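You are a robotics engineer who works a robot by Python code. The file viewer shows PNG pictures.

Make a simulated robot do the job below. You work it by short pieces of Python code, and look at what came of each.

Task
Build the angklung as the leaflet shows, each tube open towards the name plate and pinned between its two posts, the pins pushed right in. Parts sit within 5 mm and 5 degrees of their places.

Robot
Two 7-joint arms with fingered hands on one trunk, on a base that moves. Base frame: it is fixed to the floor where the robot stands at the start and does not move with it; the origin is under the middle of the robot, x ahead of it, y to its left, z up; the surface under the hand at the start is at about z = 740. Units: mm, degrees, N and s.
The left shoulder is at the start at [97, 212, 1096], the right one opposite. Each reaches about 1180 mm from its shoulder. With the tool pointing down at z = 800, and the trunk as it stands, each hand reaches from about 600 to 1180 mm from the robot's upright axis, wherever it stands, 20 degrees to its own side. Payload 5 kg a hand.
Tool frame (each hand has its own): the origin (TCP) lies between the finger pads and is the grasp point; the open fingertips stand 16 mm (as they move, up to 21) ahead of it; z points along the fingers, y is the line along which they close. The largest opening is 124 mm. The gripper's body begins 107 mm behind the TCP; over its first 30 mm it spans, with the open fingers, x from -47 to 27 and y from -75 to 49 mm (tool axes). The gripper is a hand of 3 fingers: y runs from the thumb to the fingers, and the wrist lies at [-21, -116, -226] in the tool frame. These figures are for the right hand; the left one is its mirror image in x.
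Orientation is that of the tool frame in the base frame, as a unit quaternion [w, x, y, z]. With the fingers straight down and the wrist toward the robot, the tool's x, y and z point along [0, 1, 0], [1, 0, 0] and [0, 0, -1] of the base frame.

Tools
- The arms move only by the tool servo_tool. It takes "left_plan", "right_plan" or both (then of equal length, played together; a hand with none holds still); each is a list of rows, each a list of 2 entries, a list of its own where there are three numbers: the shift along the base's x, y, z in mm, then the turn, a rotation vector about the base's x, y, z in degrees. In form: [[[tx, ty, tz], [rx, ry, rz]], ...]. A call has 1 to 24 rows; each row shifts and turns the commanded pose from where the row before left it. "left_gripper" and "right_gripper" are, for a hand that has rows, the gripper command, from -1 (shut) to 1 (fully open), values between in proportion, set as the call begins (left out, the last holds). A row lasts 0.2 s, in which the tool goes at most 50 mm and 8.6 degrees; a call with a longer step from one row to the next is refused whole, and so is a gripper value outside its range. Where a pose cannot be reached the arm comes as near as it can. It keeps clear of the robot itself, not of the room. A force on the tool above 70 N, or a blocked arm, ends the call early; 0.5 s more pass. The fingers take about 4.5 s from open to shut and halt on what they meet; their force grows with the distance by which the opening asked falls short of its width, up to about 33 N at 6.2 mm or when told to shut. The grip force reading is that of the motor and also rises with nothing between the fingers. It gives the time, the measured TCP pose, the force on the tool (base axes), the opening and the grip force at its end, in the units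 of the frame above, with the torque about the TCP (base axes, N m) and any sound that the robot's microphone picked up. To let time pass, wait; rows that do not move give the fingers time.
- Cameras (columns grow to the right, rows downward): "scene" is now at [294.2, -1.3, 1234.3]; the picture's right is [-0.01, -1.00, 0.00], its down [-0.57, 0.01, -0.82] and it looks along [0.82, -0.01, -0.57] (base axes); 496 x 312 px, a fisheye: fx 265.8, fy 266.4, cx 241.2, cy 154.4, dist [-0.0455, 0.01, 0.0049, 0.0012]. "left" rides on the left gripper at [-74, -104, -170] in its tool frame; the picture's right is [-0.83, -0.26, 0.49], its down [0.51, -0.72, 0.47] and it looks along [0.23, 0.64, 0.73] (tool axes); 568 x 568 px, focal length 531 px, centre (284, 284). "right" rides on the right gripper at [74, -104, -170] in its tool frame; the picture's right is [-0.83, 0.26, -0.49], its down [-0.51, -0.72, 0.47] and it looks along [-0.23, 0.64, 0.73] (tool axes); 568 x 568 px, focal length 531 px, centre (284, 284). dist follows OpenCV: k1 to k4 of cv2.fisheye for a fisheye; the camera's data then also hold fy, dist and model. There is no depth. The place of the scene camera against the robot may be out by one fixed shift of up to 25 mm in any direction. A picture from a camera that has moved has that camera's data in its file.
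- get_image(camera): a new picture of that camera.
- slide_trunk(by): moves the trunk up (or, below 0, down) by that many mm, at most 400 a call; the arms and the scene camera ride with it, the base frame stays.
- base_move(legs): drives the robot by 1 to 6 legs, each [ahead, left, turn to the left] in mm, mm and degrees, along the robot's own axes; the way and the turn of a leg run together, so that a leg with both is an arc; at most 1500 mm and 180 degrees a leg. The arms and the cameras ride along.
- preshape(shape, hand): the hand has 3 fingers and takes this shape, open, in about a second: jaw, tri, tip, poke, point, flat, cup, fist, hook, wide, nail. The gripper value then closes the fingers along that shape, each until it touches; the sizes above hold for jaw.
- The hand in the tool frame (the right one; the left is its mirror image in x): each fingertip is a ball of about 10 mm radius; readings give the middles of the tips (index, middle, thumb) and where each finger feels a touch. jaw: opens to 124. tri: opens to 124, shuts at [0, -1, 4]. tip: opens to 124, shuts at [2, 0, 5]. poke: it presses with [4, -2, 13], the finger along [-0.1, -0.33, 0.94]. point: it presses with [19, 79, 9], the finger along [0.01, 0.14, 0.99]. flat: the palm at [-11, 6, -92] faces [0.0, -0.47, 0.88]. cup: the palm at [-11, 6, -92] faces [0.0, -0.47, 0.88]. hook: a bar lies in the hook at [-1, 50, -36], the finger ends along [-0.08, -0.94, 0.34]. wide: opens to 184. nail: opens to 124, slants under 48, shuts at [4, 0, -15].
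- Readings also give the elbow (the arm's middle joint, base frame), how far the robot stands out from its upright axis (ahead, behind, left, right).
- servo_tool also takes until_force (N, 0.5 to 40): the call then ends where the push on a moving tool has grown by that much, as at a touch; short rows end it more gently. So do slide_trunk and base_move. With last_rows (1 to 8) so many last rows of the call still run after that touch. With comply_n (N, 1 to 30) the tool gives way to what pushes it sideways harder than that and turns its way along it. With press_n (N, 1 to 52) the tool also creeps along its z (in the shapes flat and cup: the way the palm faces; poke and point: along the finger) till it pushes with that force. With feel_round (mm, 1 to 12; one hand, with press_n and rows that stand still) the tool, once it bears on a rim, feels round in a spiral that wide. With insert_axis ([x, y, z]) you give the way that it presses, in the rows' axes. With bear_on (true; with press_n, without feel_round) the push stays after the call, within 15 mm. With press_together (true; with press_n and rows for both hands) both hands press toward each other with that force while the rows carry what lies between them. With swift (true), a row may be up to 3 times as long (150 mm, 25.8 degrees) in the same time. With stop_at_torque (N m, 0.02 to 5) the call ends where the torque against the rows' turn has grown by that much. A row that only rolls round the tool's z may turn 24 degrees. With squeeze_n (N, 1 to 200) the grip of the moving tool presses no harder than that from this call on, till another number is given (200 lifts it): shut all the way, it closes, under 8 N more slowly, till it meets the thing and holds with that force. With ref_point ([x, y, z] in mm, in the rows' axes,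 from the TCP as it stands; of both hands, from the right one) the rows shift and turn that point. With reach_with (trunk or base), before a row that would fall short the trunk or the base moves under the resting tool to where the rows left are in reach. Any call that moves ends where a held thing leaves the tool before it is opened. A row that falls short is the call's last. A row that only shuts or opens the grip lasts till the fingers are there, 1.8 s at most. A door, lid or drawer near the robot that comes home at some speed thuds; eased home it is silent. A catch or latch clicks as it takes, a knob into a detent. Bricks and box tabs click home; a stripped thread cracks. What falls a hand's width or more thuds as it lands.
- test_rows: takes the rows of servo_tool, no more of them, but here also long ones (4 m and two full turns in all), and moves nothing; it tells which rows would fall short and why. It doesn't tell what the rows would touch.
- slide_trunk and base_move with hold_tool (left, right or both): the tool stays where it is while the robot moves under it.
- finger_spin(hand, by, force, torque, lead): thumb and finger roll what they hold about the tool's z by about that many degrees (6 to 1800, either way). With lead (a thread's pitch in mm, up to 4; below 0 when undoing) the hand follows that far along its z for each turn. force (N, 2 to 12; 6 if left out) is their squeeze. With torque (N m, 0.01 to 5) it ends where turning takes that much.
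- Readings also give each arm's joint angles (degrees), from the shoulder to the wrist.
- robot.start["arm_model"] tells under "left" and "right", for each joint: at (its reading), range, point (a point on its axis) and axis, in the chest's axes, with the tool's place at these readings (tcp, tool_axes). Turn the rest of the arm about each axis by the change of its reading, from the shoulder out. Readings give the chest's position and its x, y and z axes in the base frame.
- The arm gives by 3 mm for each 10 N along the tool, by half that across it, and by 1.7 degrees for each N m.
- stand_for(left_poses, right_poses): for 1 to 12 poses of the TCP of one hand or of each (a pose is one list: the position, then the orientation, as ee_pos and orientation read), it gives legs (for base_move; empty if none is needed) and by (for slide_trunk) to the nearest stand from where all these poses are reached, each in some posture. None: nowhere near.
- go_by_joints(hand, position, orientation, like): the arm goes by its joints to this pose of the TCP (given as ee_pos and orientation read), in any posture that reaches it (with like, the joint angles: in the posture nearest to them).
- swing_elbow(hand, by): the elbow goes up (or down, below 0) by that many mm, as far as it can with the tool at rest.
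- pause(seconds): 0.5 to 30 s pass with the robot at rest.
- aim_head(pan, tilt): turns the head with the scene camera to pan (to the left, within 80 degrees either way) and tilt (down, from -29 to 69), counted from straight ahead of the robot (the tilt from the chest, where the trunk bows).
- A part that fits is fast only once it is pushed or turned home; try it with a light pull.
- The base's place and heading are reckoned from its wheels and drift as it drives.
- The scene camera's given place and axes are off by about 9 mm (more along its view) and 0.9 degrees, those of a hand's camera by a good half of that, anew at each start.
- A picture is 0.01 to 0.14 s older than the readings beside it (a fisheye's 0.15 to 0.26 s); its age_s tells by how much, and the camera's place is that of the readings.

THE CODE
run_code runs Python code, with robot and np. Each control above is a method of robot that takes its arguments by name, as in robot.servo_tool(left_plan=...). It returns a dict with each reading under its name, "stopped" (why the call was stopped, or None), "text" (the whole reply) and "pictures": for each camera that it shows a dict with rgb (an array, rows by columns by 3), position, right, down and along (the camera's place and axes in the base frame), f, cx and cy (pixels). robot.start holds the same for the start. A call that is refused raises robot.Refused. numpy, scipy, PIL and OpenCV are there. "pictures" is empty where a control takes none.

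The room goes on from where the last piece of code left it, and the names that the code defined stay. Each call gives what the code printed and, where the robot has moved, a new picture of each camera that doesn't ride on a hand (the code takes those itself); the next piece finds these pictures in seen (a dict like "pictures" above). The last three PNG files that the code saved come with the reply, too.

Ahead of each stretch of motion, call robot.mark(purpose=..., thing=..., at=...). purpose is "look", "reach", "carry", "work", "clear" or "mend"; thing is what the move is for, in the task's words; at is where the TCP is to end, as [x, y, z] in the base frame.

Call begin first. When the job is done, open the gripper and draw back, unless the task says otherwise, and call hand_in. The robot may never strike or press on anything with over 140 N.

Request:
begin()

```text
The code runs in /workdir/runs/start0.
clock: 0.0
left_ee_pos: [606.0, 225.3, 1078.6]
left_orientation: [0.0, 0.707, 0.707, 0.0]
left_wrist_force: [0.1, -0.8, 0.8]
left_moment: [-0.01, -0.03, 0.0]
left_grip_width: 123.6
left_gripper_force: 0.1
left_shape: jaw
left_fingertips: [[-9.0, 71.6, 3.8], [16.5, 71.4, 4.7], [-0.2, -72.0, 2.3]]
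left_joint angles: [106.0, 51.3, -32.8, 131.1, 69.2, -115.2, 58.1]
left_elbow: [402.8, 573.6, 1018.8]
right_ee_pos: [613.3, -334.4, 1033.9]
right_orientation: [0.0, 0.707, 0.707, 0.0]
right_wrist_force: [-0.1, -0.2, 0.0]
right_moment: [0.02, 0.02, 0.04]
right_grip_width: 123.3
right_gripper_force: 0.2
right_shape: jaw
right_fingertips: [[9.1, 71.5, 4.6], [-16.1, 71.9, 5.0], [0.0, -72.4, 1.4]]
right_joint angles: [90.4, 66.6, -23.0, 129.9, -109.7, 101.2, -133.8]
right_elbow: [280.1, -645.3, 1002.8]
trunk travel left (down, up): [-285.0, 279.0]
robot x, y, heading: [-3.9, -0.4, -0.1]
stands out: [709.0, 296.0, 666.0, 740.0]
chest position: [80.0, 0.5, 1107.6]
chest axes: [[0.812, 0.0, -0.5836], [0.0, 1.0, 0.0], [0.5836, 0.0, 0.812]]
head pan, tilt: [-0.6, 35.0]
at 0 s; pictures: scene
```

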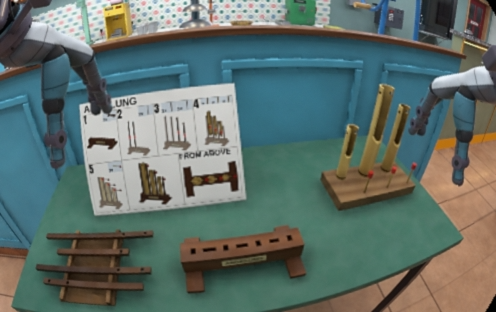

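```python
from PIL import Image
import cv2, json
print(robot.start.keys())
print(robot.start['text'])
print(robot.start['arm_model'])
def save(p,name,s=1):
    im=Image.fromarray(p['rgb'])
    if s!=1: im=im.resize((int(im.width*s),int(im.height*s)),Image.LANCZOS)
    im.save(name)
P={}
for c in ['scene','left','right']:
    r=robot.get_image(camera=c)
    p=r['pictures'][c]; P[c]=p
    print(c,{k:v for k,v in p.items() if k!='rgb'})
    save(p,c+'.png',3 if c=='scene' else 1.6)
```

```text
dict_keys(['stopped', 'text', 'clock', 'left_ee_pos', 'left_orientation', 'left_wrist_force', 'left_moment', 'left_grip_width', 'left_gripper_force', 'left_shape', 'left_fingertips', 'left_joint angles', 'left_elbow', 'right_ee_pos', 'right_orientation', 'right_wrist_force', 'right_moment', 'right_grip_width', 'right_gripper_force', 'right_shape', 'right_fingertips', 'right_joint angles', 'right_elbow', 'trunk travel left (down, up)', 'robot x, y, heading', 'stands out', 'chest position', 'chest axes', 'head pan, tilt', 'pictures', 'arm_model'])
clock: 0.0
left_ee_pos: [606.0, 225.3, 1078.6]
left_orientation: [0.0, 0.707, 0.707, 0.0]
left_wrist_force: [0.1, -0.8, 0.8]
left_moment: [-0.01, -0.03, 0.0]
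left_grip_width: 123.6
left_gripper_force: 0.1
left_shape: jaw
left_fingertips: [[-9.0, 71.6, 3.8], [16.5, 71.4, 4.7], [-0.2, -72.0, 2.3]]
left_joint angles: [106.0, 51.3, -32.8, 131.1, 69.2, -115.2, 58.1]
left_elbow: [402.8, 573.6, 1018.8]
right_ee_pos: [613.3, -334.4, 1033.9]
right_orientation: [0.0, 0.707, 0.707, 0.0]
right_wrist_force: [-0.1, -0.2, 0.0]
right_moment: [0.02, 0.02, 0.04]
right_grip_width: 123.3
right_gripper_force: 0.2
right_shape: jaw
right_fingertips: [[9.1, 71.5, 4.6], [-16.1, 71.9, 5.0], [0.0, -72.4, 1.4]]
right_joint angles: [90.4, 66.6, -23.0, 129.9, -109.7, 101.2, -133.8]
right_elbow: [280.1, -645.3, 1002.8]
trunk travel left (down, up): [-285.0, 279.0]
robot x, y, heading: [-3.9, -0.4, -0.1]
stands out: [709.0, 296.0, 666.0, 740.0]
chest position: [80.0, 0.5, 1107.6]
chest axes: [[0.812, 0.0, -0.5836], [0.0, 1.0, 0.0], [0.5836, 0.0, 0.812]]
head pan, tilt: [-0.6, 35.0]
{'left': {'at': [106.05, 51.32, -32.81, 131.14, 69.17, -115.17, 58.13], 'range': [[-66.0, 170.0], [-23.0, 147.0], [-147.0, 147.0], [2.0, 144.0], [-164.0, 164.0], [-115.0, 115.0], [-172.0, 172.0]], 'point': [[20.0, 127.9, 0.0], [20.0, 211.7, 0.0], [106.2, 323.8, 24.8], [313.6, 573.0, 115.9], [296.7, 477.5, 224.7], [217.4, 246.7, 399.7], [269.9, 246.7, 383.4]], 'axis': [[0.0, -1.0, 0.0], [-0.2765, 0.0, 0.961], [-0.6006, -0.7806, -0.1728], [0.7803, -0.5253, -0.3394], [0.2639, 0.7686, -0.5827], [-0.2525, -0.528, -0.8108], [-0.9548, 0.0, 0.2973]], 'slides': [False, False, False, False, False, False, False], 'tcp': [443.0, 225.4, 284.2], 'tool_axes': [[0.0, 1.0, 0.0], [0.812, 0.0, 0.5836], [0.5836, 0.0, -0.812]]}, 'right': {'at': [90.35, 66.59, -23.03, 129.91, -109.74, 101.22, -133.8], 'range': [[-66.0, 170.0], [-23.0, 147.0], [-147.0, 147.0], [2.0, 144.0], [-164.0, 164.0], [-115.0, 115.0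], [-172.0, 172.0]], 'point': [[20.0, -128.0, 0.0], [20.0, -211.7, 0.0], [77.0, -343.4, 0.3], [222.8, -645.2, 34.3], [244.1, -566.8, 155.4], [249.0, -354.2, 367.4], [301.5, -354.2, 351.1]], 'axis': [[0.0, -1.0, 0.0], [0.0062, 0.0, -1.0], [0.3974, -0.9177, 0.0025], [-0.8469, -0.3657, 0.386], [0.0161, 0.708, 0.7061], [-0.2141, 0.6922, -0.6892], [0.9549, -0.0003, -0.2969]], 'slides': [False, False, False, False, False, False, False], 'tcp': [474.6, -332.9, 252.0], 'tool_axes': [[0.0003, 1.0, 0.0], [0.8118, -0.0002, 0.5839], [0.5839, -0.0002, -0.8118]]}}
scene {'position': array([ 294.2,   -1.3, 1234.3]), 'right': array([-0.0107, -0.9999,  0.    ]), 'down': array([-0.5737,  0.0061, -0.819 ]), 'along': array([ 0.819 , -0.0088, -0.5737]), 'f': 265.8, 'cx': 241.2, 'cy': 154.4, 'fy': 266.4, 'dist': array([-0.0455,  0.01  ,  0.0049,  0.0012]), 'model': 'fisheye', 'age_s': 0.219}
left {'position': array([ 502.8,  152.1, 1249.7]), 'right': array([-0.2614, -0.8305, -0.4918]), 'down': array([-0.7215,  0.5066, -0.4721]), 'along': array([ 0.6412,  0.2313, -0.7316]), 'f': 531.4, 'cx': 284.0, 'cy': 284.0, 'age_s': 0.091}
right {'position': array([ 510.5, -260.1, 1205.3]), 'right': array([ 0.2608, -0.8296,  0.4937]), 'down': array([-0.7224, -0.507 , -0.4703]), 'along': array([ 0.6405, -0.234 , -0.7315]), 'f': 531.4, 'cx': 284.0, 'cy': 284.0, 'age_s': 0.094}
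at 0 s; pictures: scene.png, left.png, right.png
```

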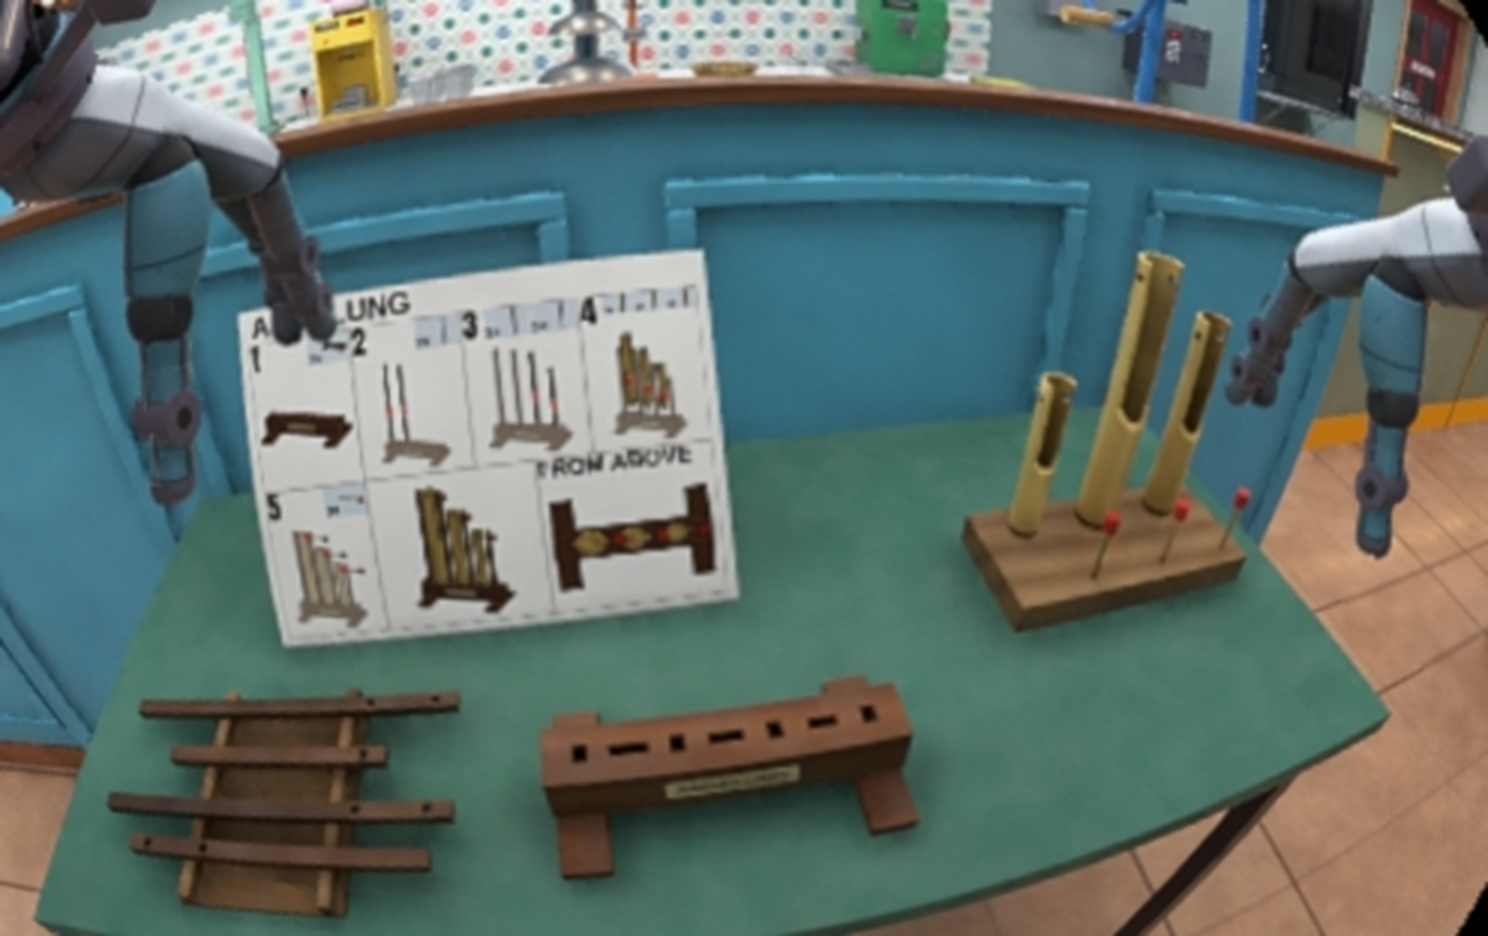

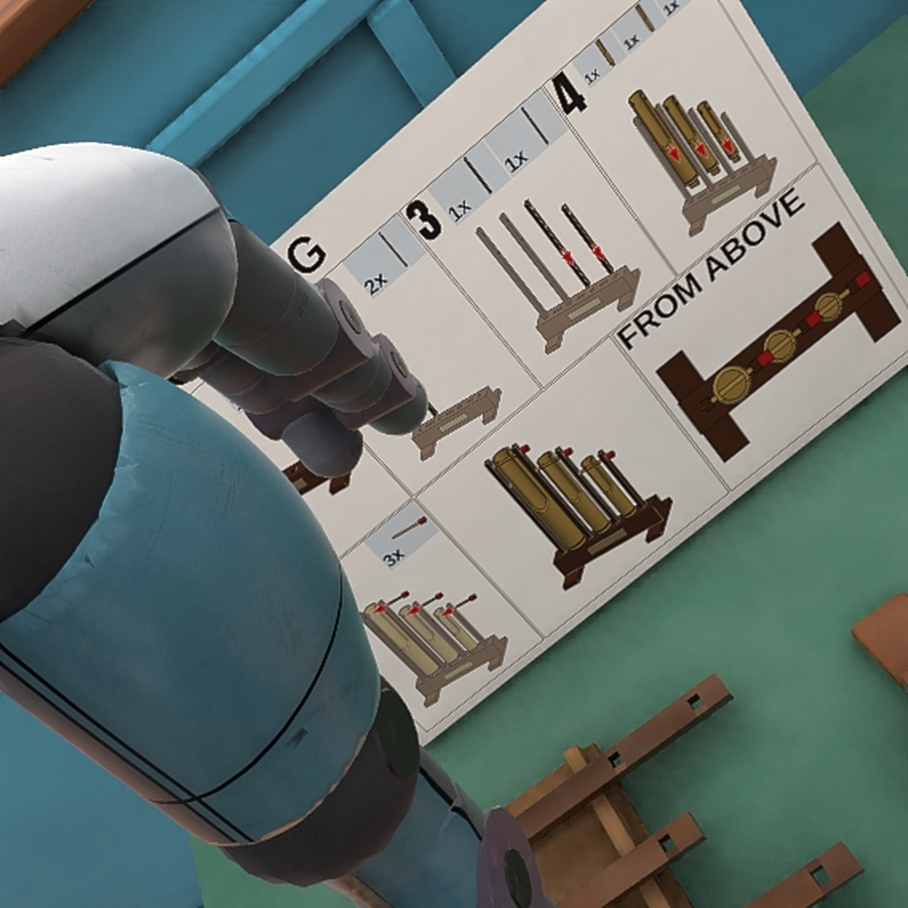

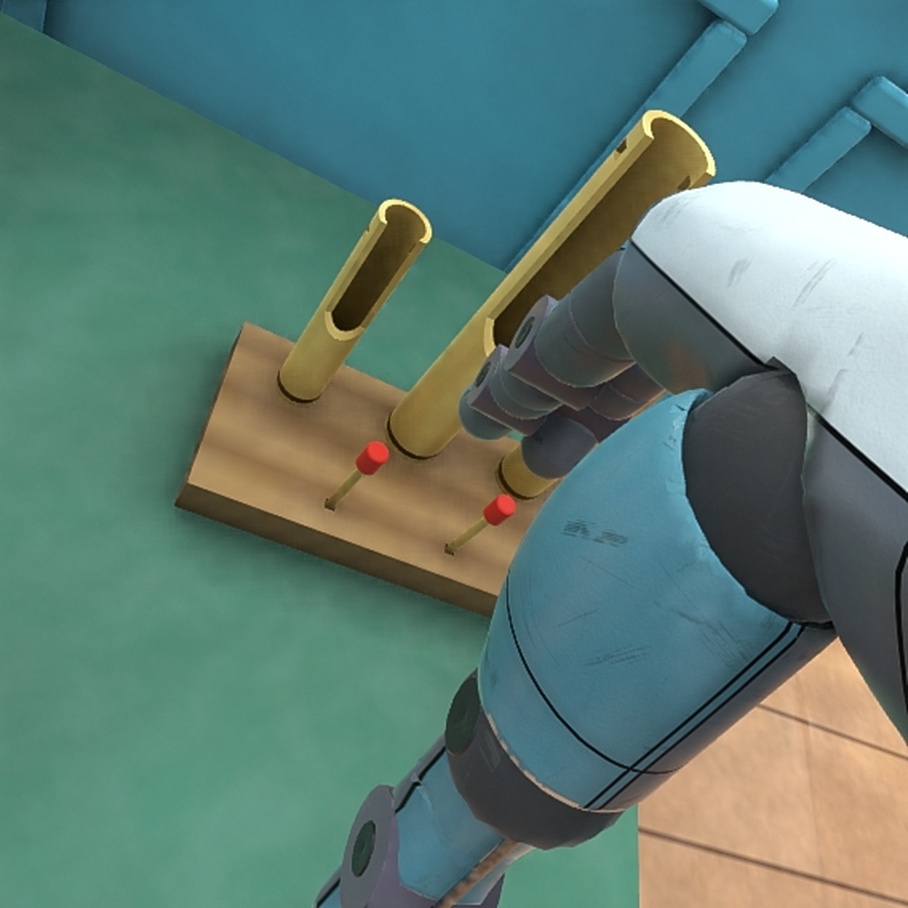

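```python
def grab(c,n=6):
    ims=[]
    for i in range(n):
        p=robot.get_image(camera=c)['pictures'][c]; ims.append(p['rgb'].astype(float))
    p=dict(p); p['rgb']=np.clip(np.mean(ims,0)+.5,0,255).astype(np.uint8); p['sd']=np.std(ims,0).mean()
    return p
for c in P: 
    P[c]=grab(c,8); print(P[c]['sd'])
P0=dict(P)
def crop(p,box,s,name,rot=0):
    im=Image.fromarray(p['rgb']).crop(box)
    im=im.resize((int(im.width*s),int(im.height*s)),Image.BICUBIC)
    if rot: im=im.rotate(rot,Image.BICUBIC,expand=True)
    im.save(name)
crop(P['left'],(200,240,440,460),5,'a.png',-33)
crop(P['left'],(200,0,520,240),4,'b.png',-33)
crop(P['left'],(390,110,568,310),6,'c.png',-33)
```

```text
0.6903116110064496
6.435660762438647
5.387483846056117
at 0 s; pictures: a.png, b.png, c.png
```

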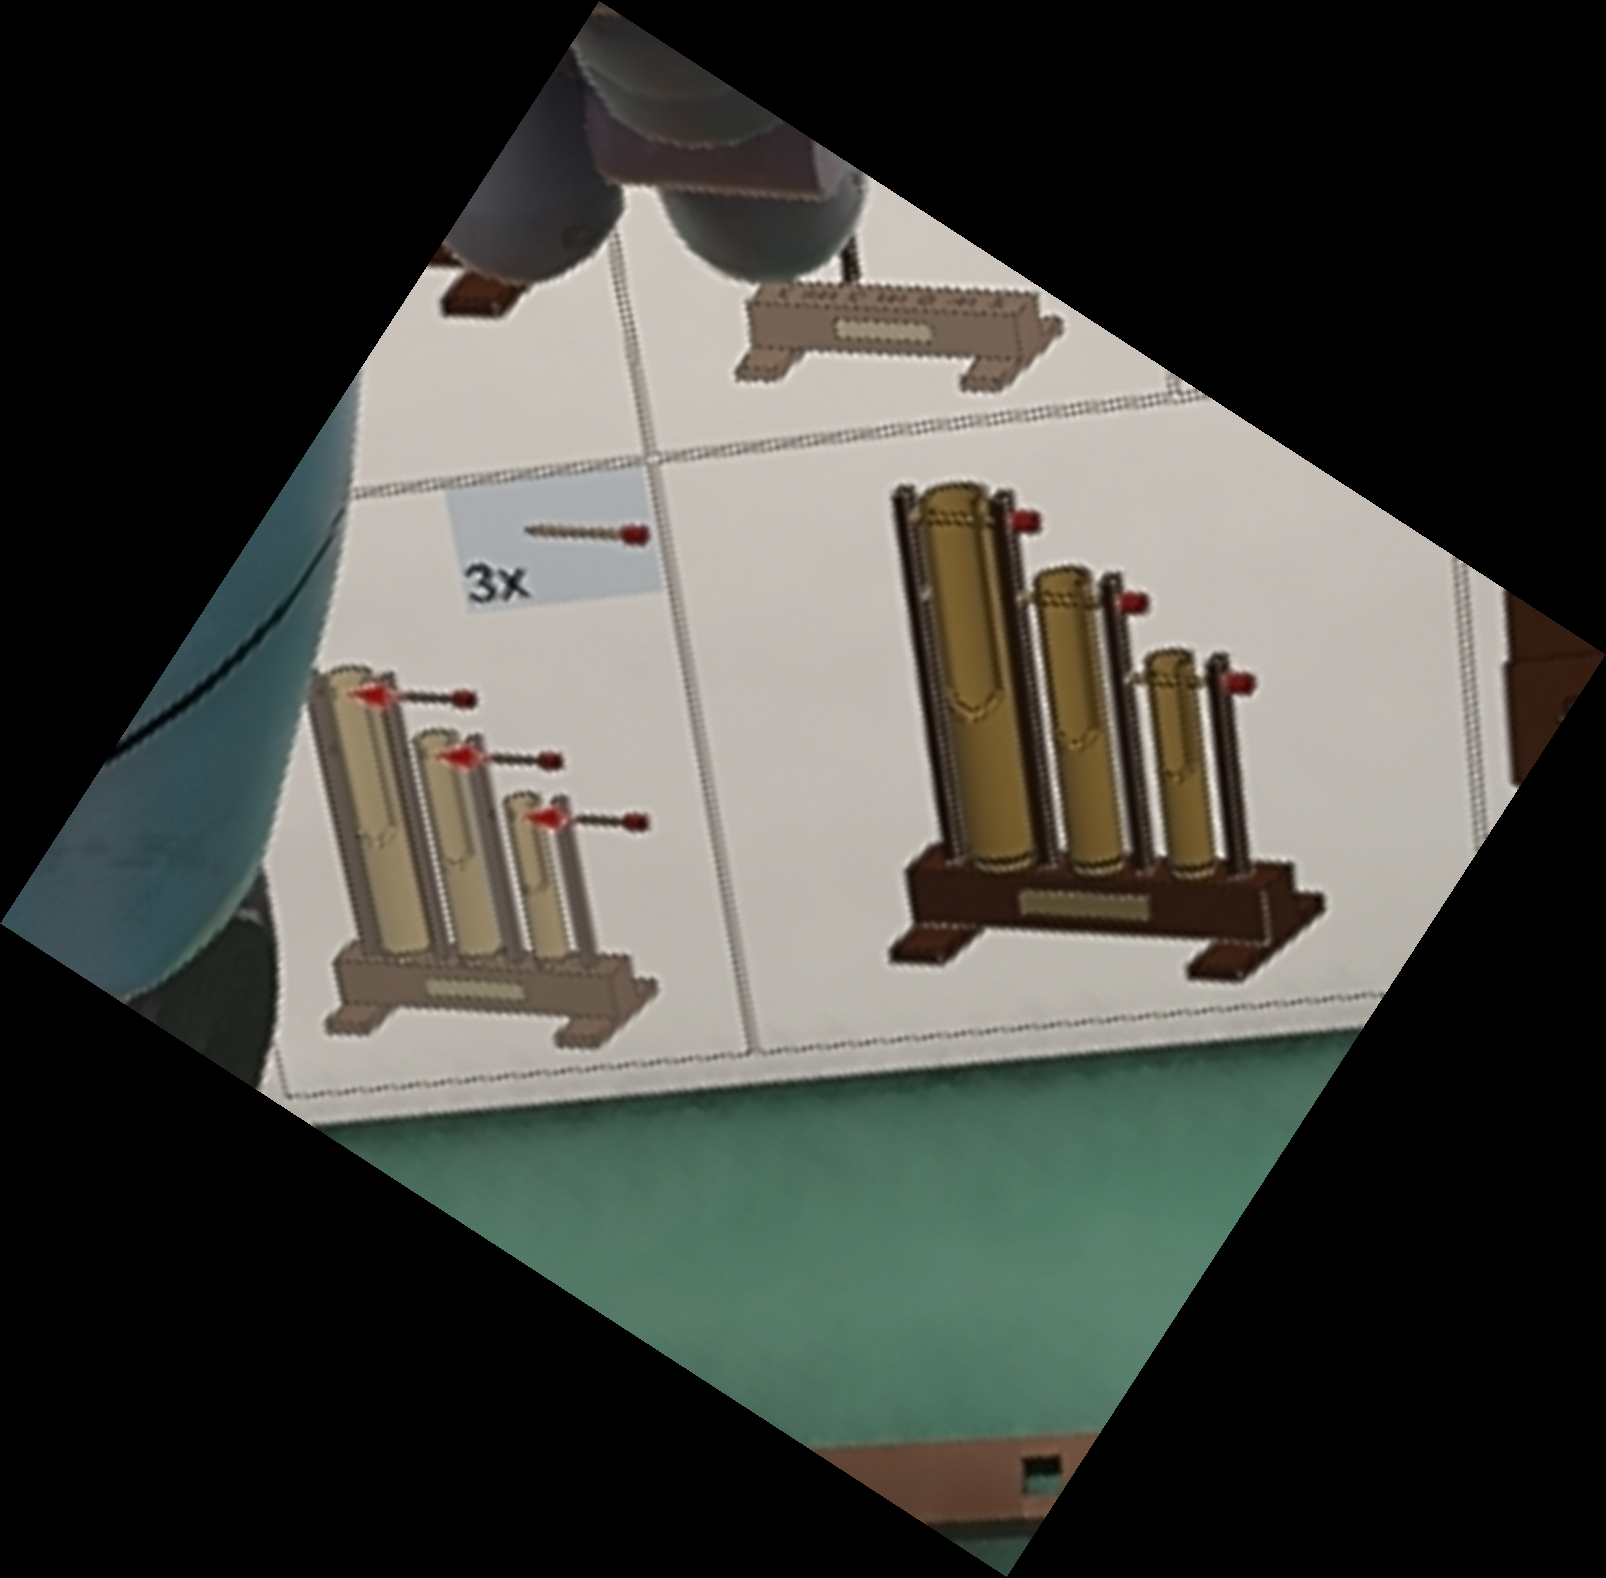

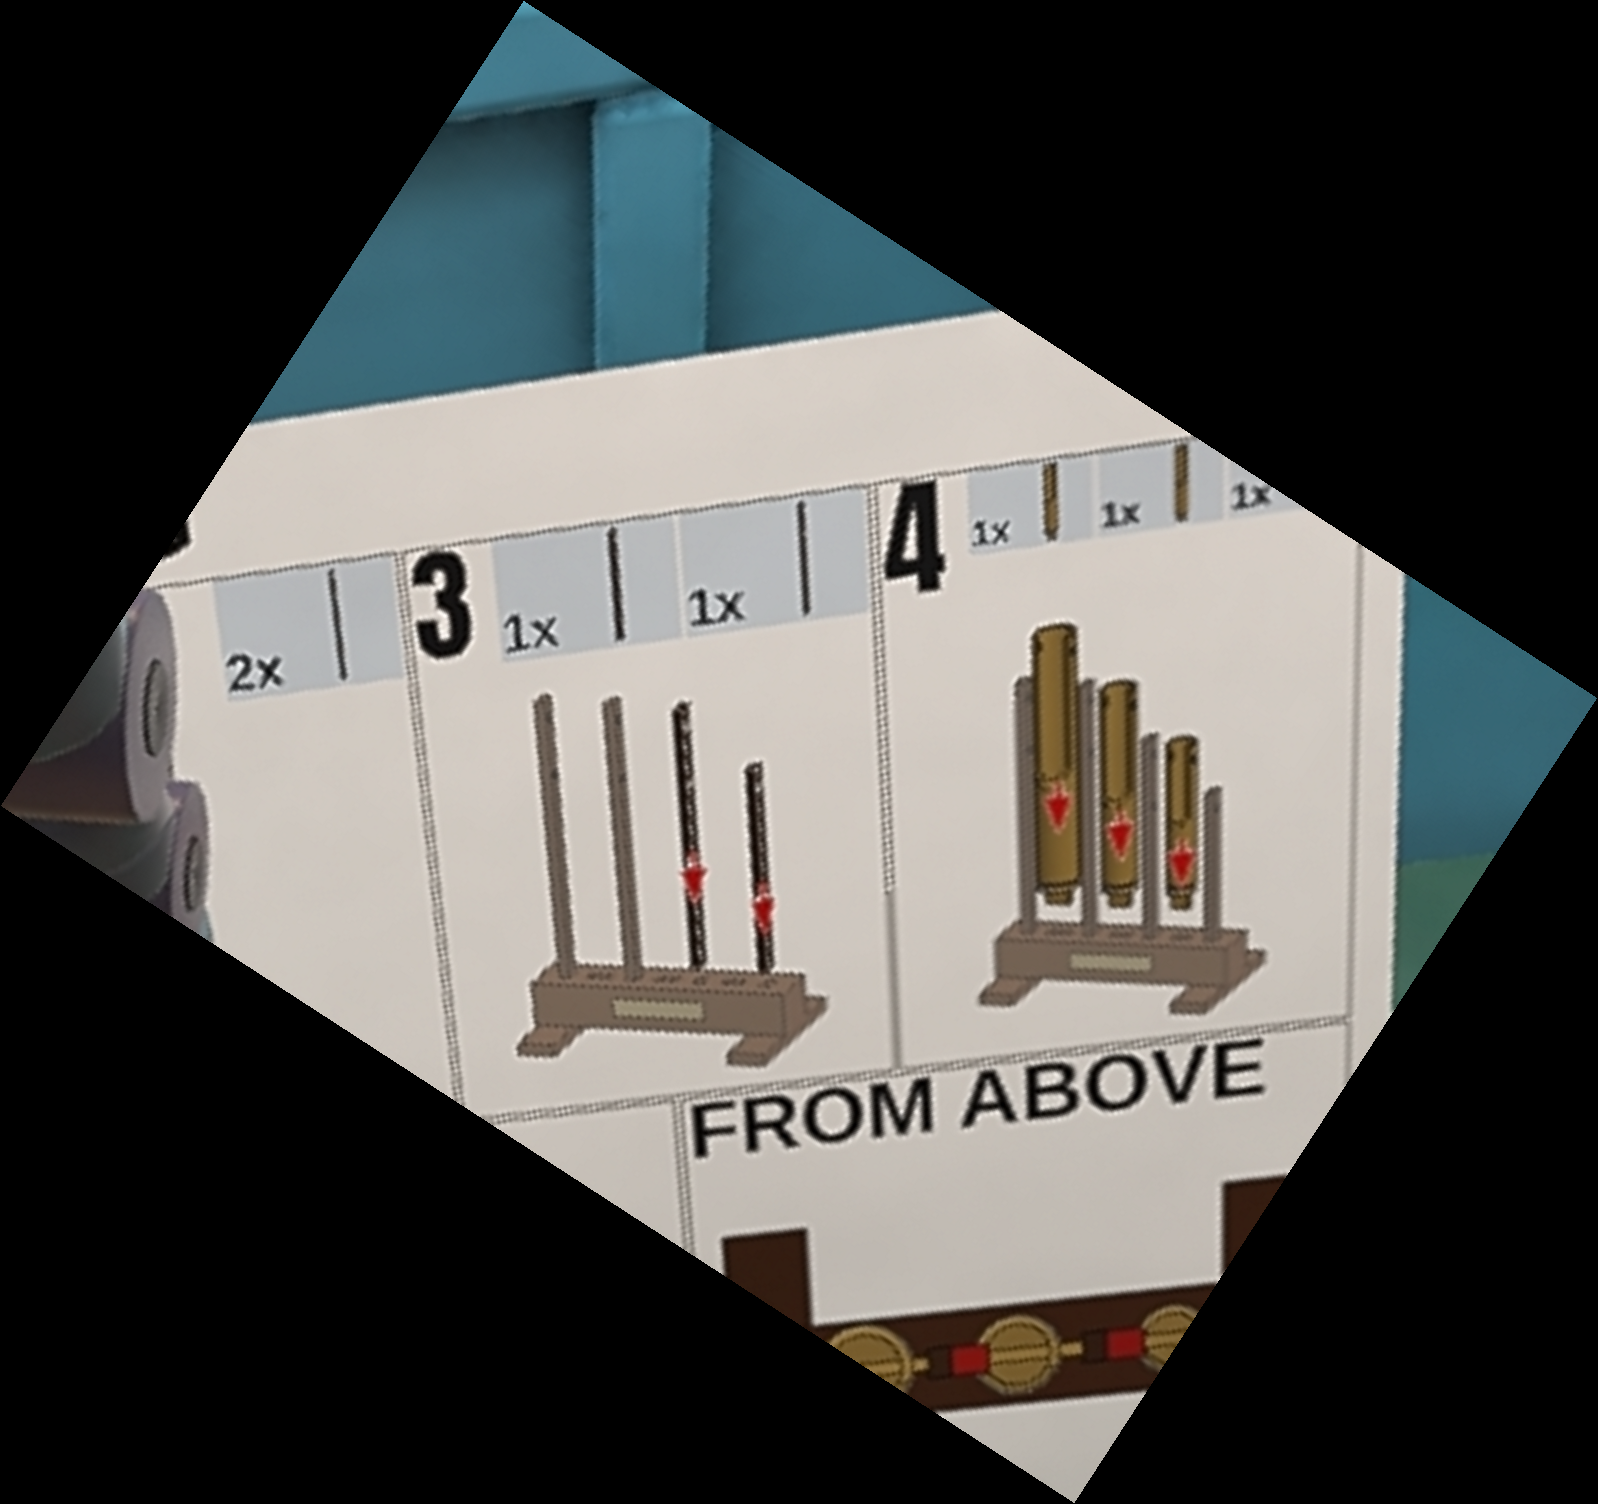

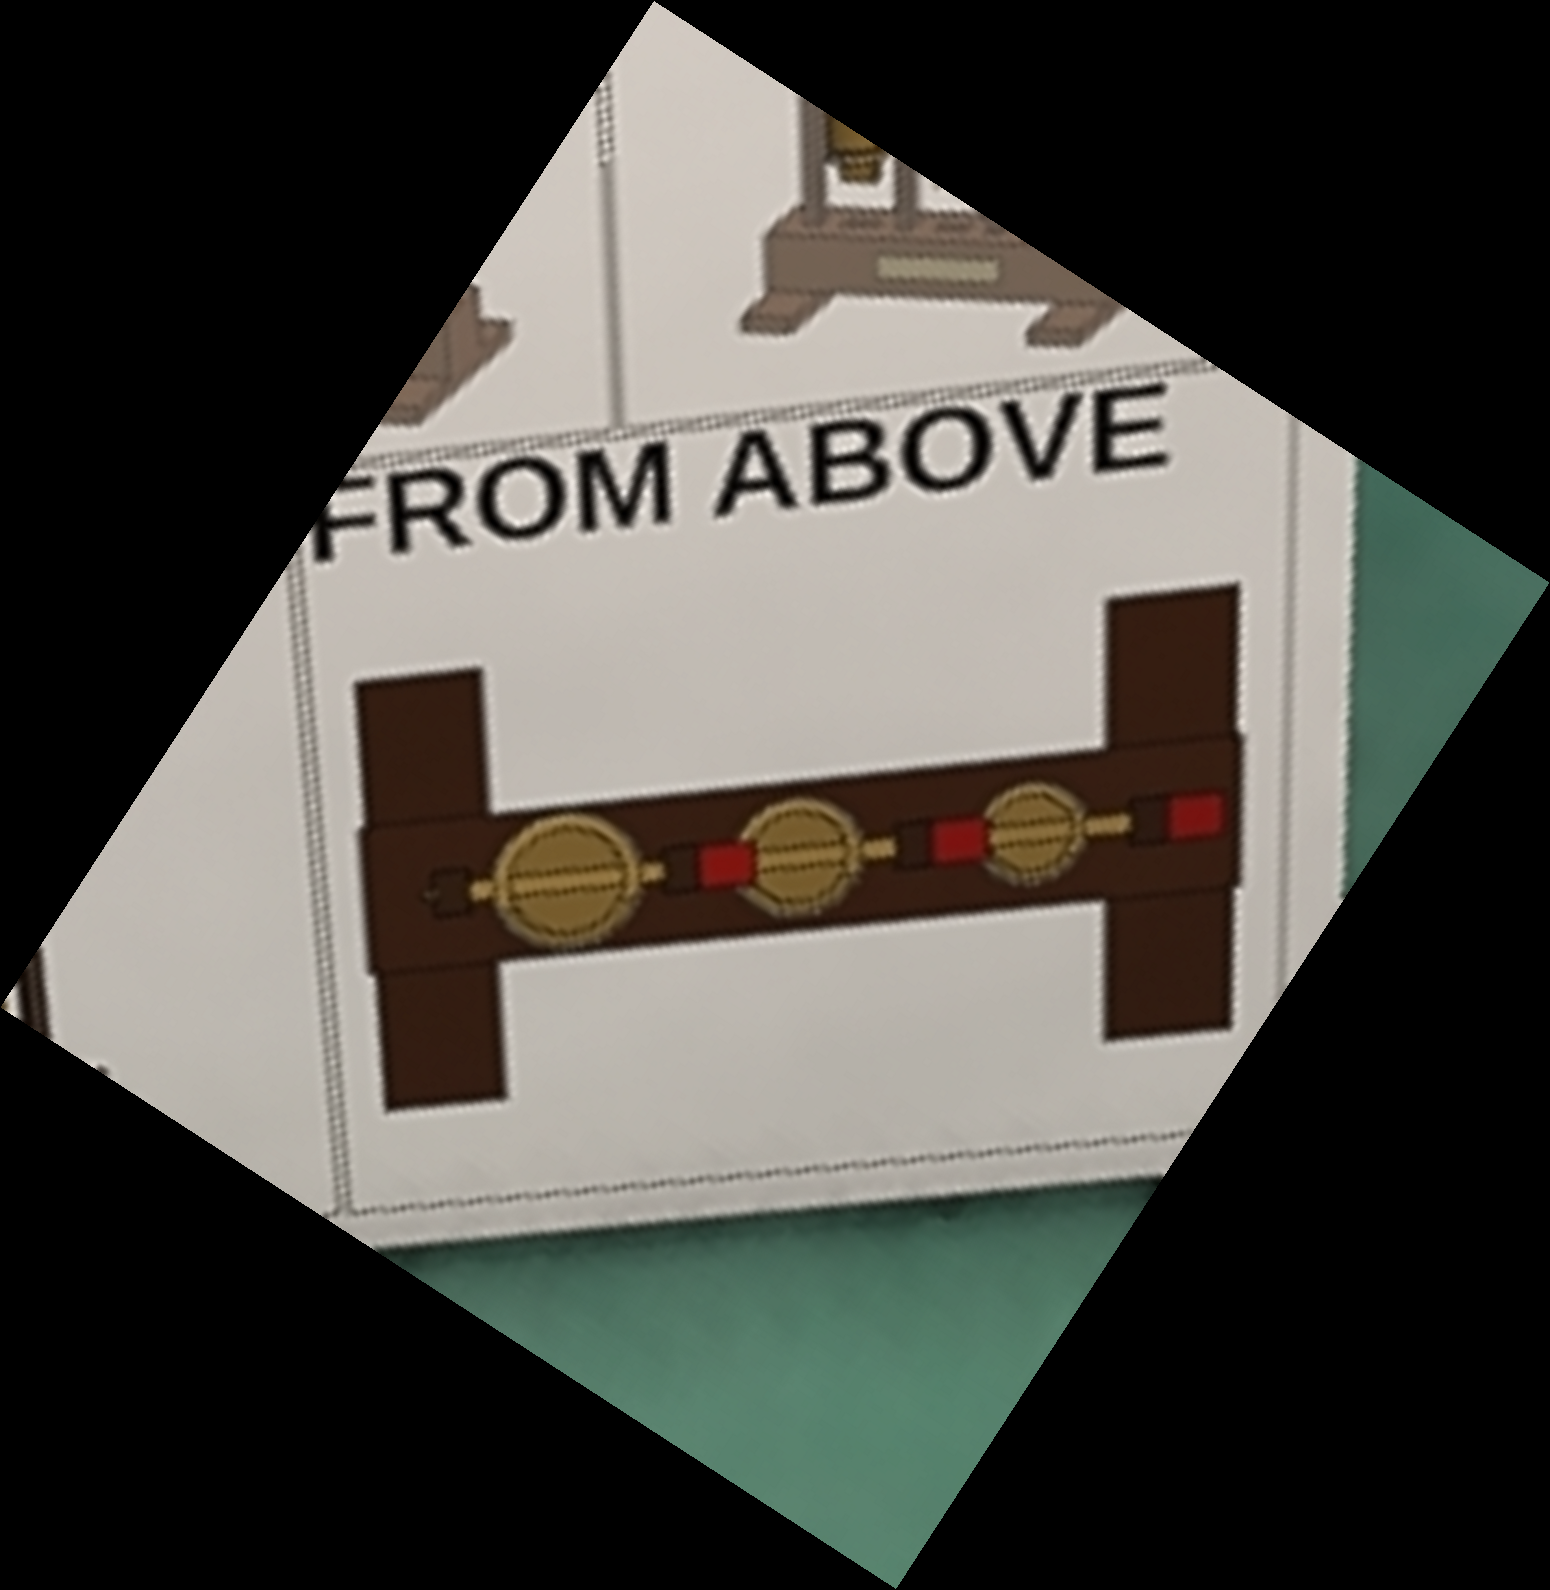

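```python
from scipy.spatial.transform import Rotation as Rot
from scipy.optimize import least_squares
from PIL import ImageDraw
np.set_printoptions(precision=2,suppress=True,linewidth=160)
A=lambda *a: np.array(a,float)
def unit(v): v=np.asarray(v,float); return v/np.linalg.norm(v)
def camR(p):
    M=np.stack([p['right'],p['down'],p['along']],1); u,s,vt=np.linalg.svd(M); return u@vt
def ray(p,u,v):
    x=(u-p['cx'])/p['f']; y=(v-p['cy'])/p.get('fy',p['f'])
    if p.get('model')=='fisheye':
        td=np.hypot(x,y); t=td; k=p['dist']
        for i in range(20): t=td/(1+k[0]*t**2+k[1]*t**4+k[2]*t**6+k[3]*t**8)
        d=A(x/td*np.sin(t),y/td*np.sin(t),np.cos(t))
    else: d=unit([x,y,1])
    return camR(p)@d
def proj(p,X):
    X=np.asarray(X,float); q=(X-p['position'])@camR(p)
    if p.get('model')=='fisheye':
        r=np.hypot(q[...,0],q[...,1]); t=np.arctan2(r,q[...,2]); k=p['dist']
        td=t*(1+k[0]*t**2+k[1]*t**4+k[2]*t**6+k[3]*t**8)
        return np.stack([p['cx']+p['f']*td*q[...,0]/r,p['cy']+p['fy']*td*q[...,1]/r],-1)
    return np.stack([p['cx']+p['f']*q[...,0]/q[...,2],p['cy']+p['f']*q[...,1]/q[...,2]],-1)
def onz(p,u,v,z):
    d=ray(p,u,v); return p['position']+d*(z-p['position'][2])/d[2]
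def tri(obs):
    M=np.zeros((3,3)); b=np.zeros(3)
    for p,u,v in obs:
        d=ray(p,u,v); Q=np.eye(3)-np.outer(d,d); M+=Q; b+=Q@p['position']
    X=np.linalg.solve(M,b)
    return X,[np.round(proj(p,X)-[u,v],1) for p,u,v in obs]
def zoom(p,box,s,name,pts=None,lines=None,step=10,gain=1.0,gamma=1.0):
    rgb=p['rgb'].astype(float)/255
    rgb=(np.clip(rgb*gain,0,1)**gamma*255).astype(np.uint8)
    im=Image.fromarray(rgb).crop(box); im=im.resize((int(im.width*s),int(im.height*s)),Image.BICUBIC)
    d=ImageDraw.Draw(im)
    T=lambda u,v:((u-box[0]+.5)*s,(v-box[1]+.5)*s)
    for u in range((box[0]//step+1)*step,box[2],step):
        x,_=T(u,0); d.line([(x,0),(x,8)],fill='yellow'); d.text((x-8,9),str(u),fill='yellow')
    for v in range((box[1]//step+1)*step,box[3],step):
        _,y=T(0,v); d.line([(0,y),(8,y)],fill='yellow'); d.text((10,y-5),str(v),fill='yellow')
    if pts is not None:
        for X in pts:
            x,y=T(*proj(p,X)); d.ellipse([x-2,y-2,x+2,y+2],outline='cyan')
    if lines is not None:
        for a,b in lines:
            q=proj(p,np.linspace(a,b,8)); d.line([T(*w) for w in q],fill='cyan')
    im.save(name)
zoom(P['scene'],(25,220,165,312),10,'a.png',gamma=.75)
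zoom(P['scene'],(172,215,312,300),10,'b.png',gamma=.75)
zoom(P['scene'],(312,75,432,215),9,'c.png',gamma=.8)
```

```text
at 0 s; pictures: a.png, b.png, c.png
```

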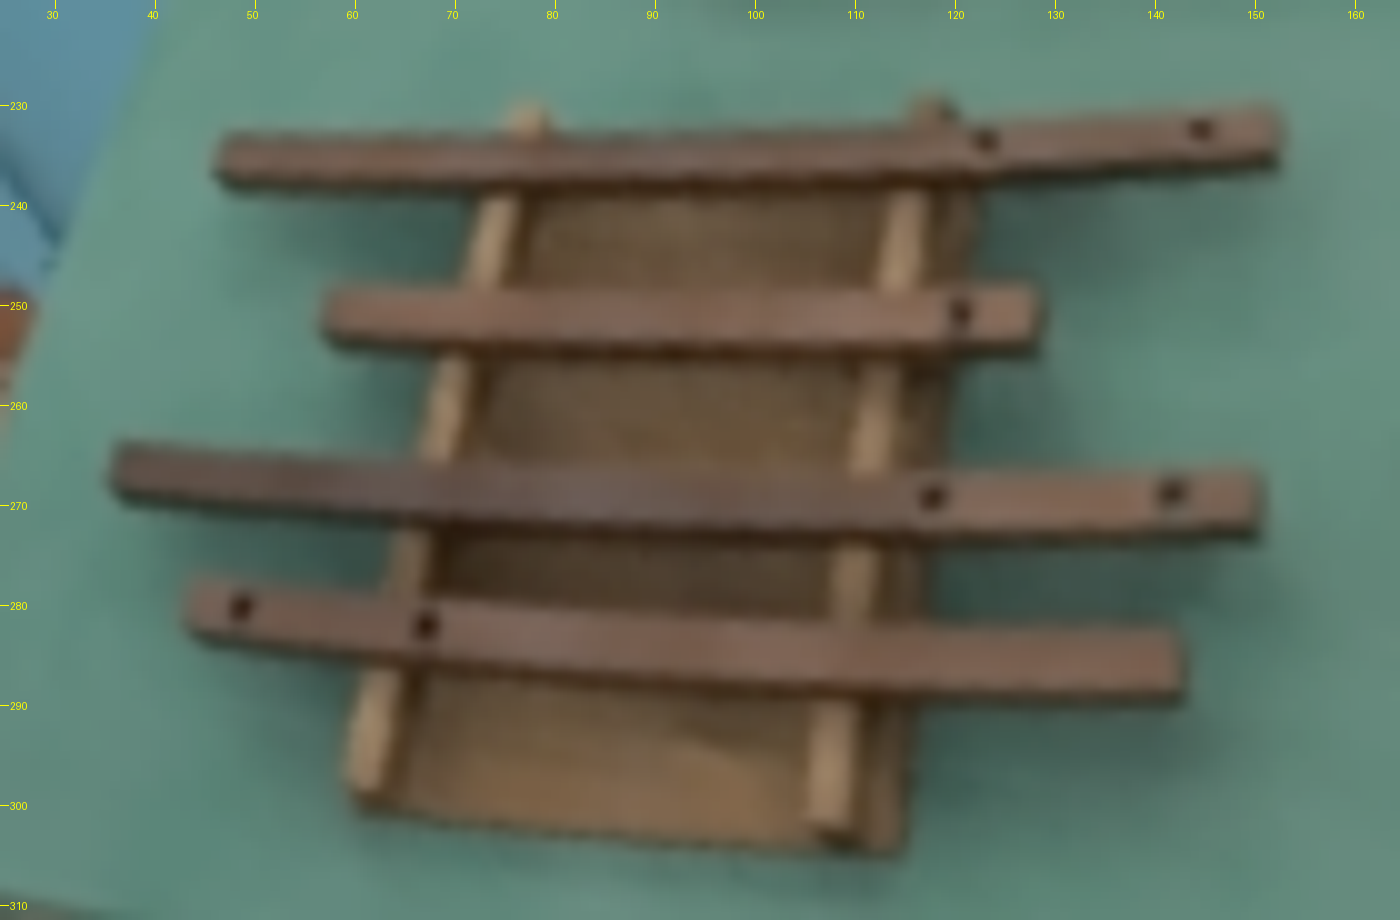

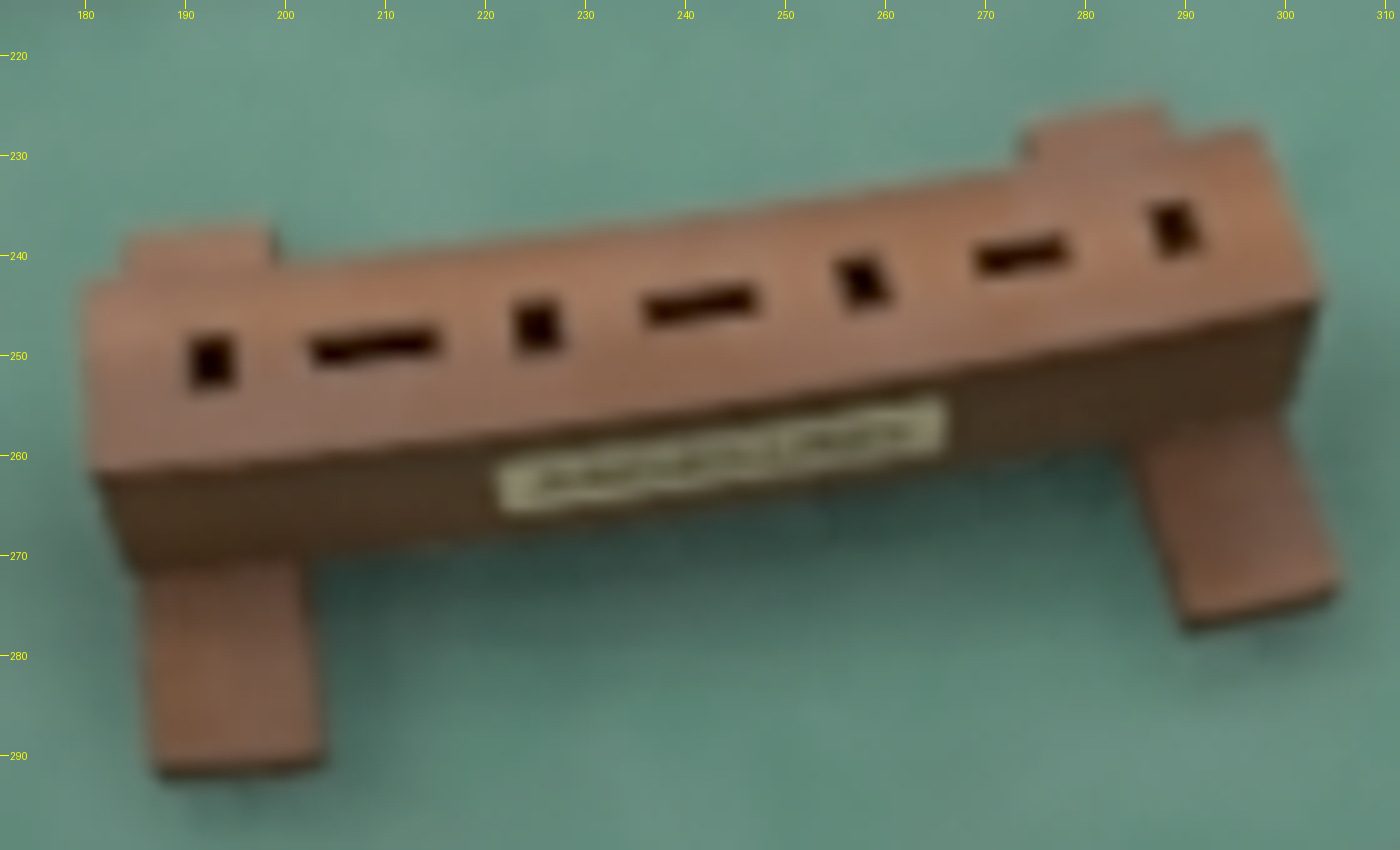

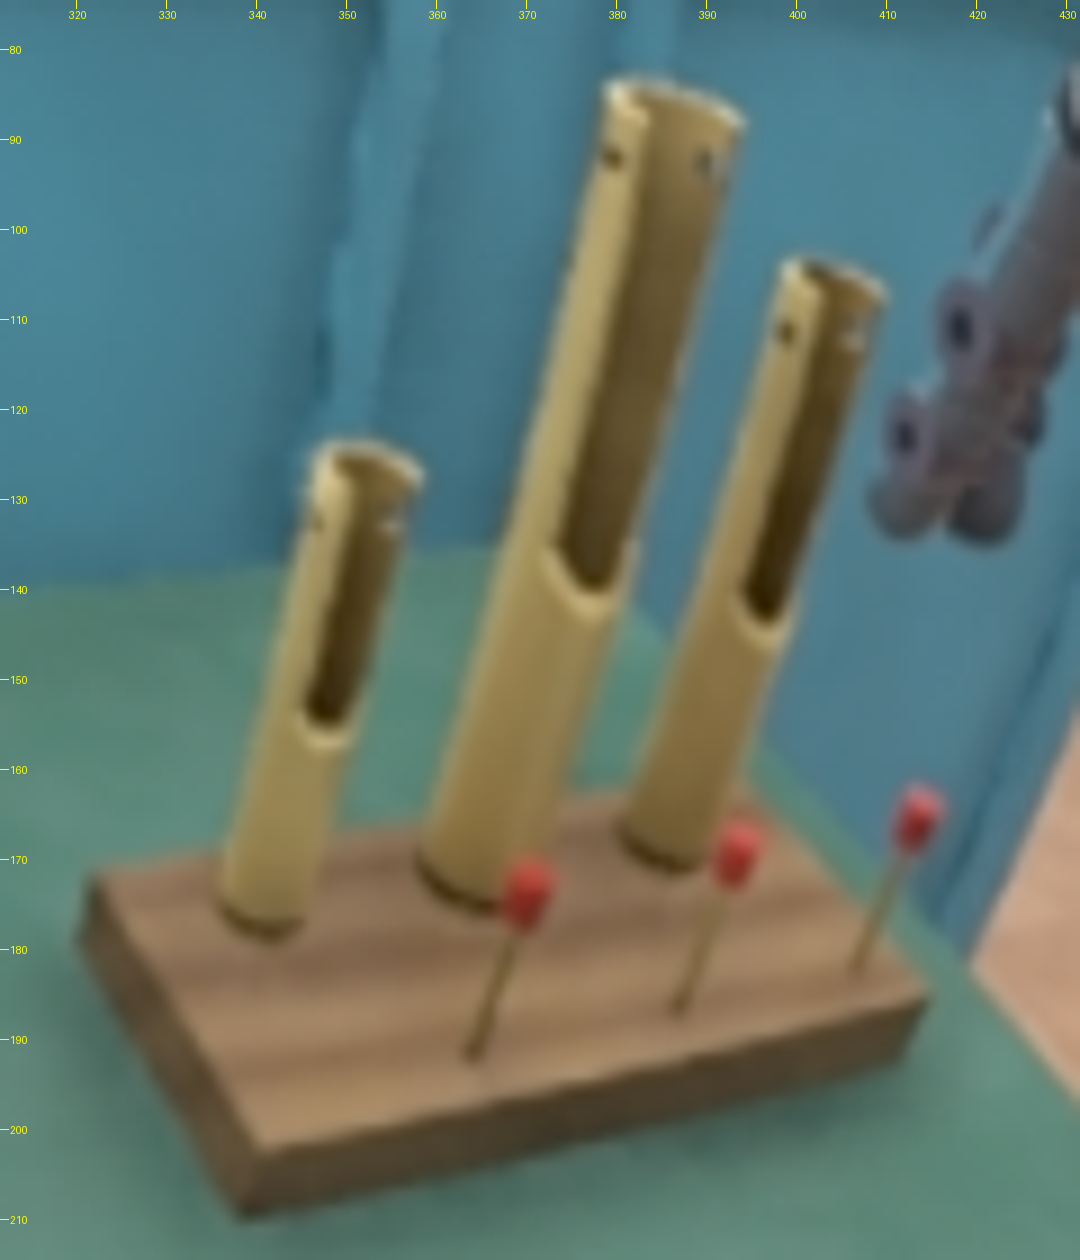

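```python
zoom(P['left'],(300,350,568,568),5,'a.png',gamma=.75)
zoom(P['right'],(100,190,350,400),5.5,'b.png',gamma=.75)
zoom(P['right'],(190,55,460,240),5,'c.png',gamma=.8)
```

```text
at 0 s; pictures: a.png, b.png, c.png
```

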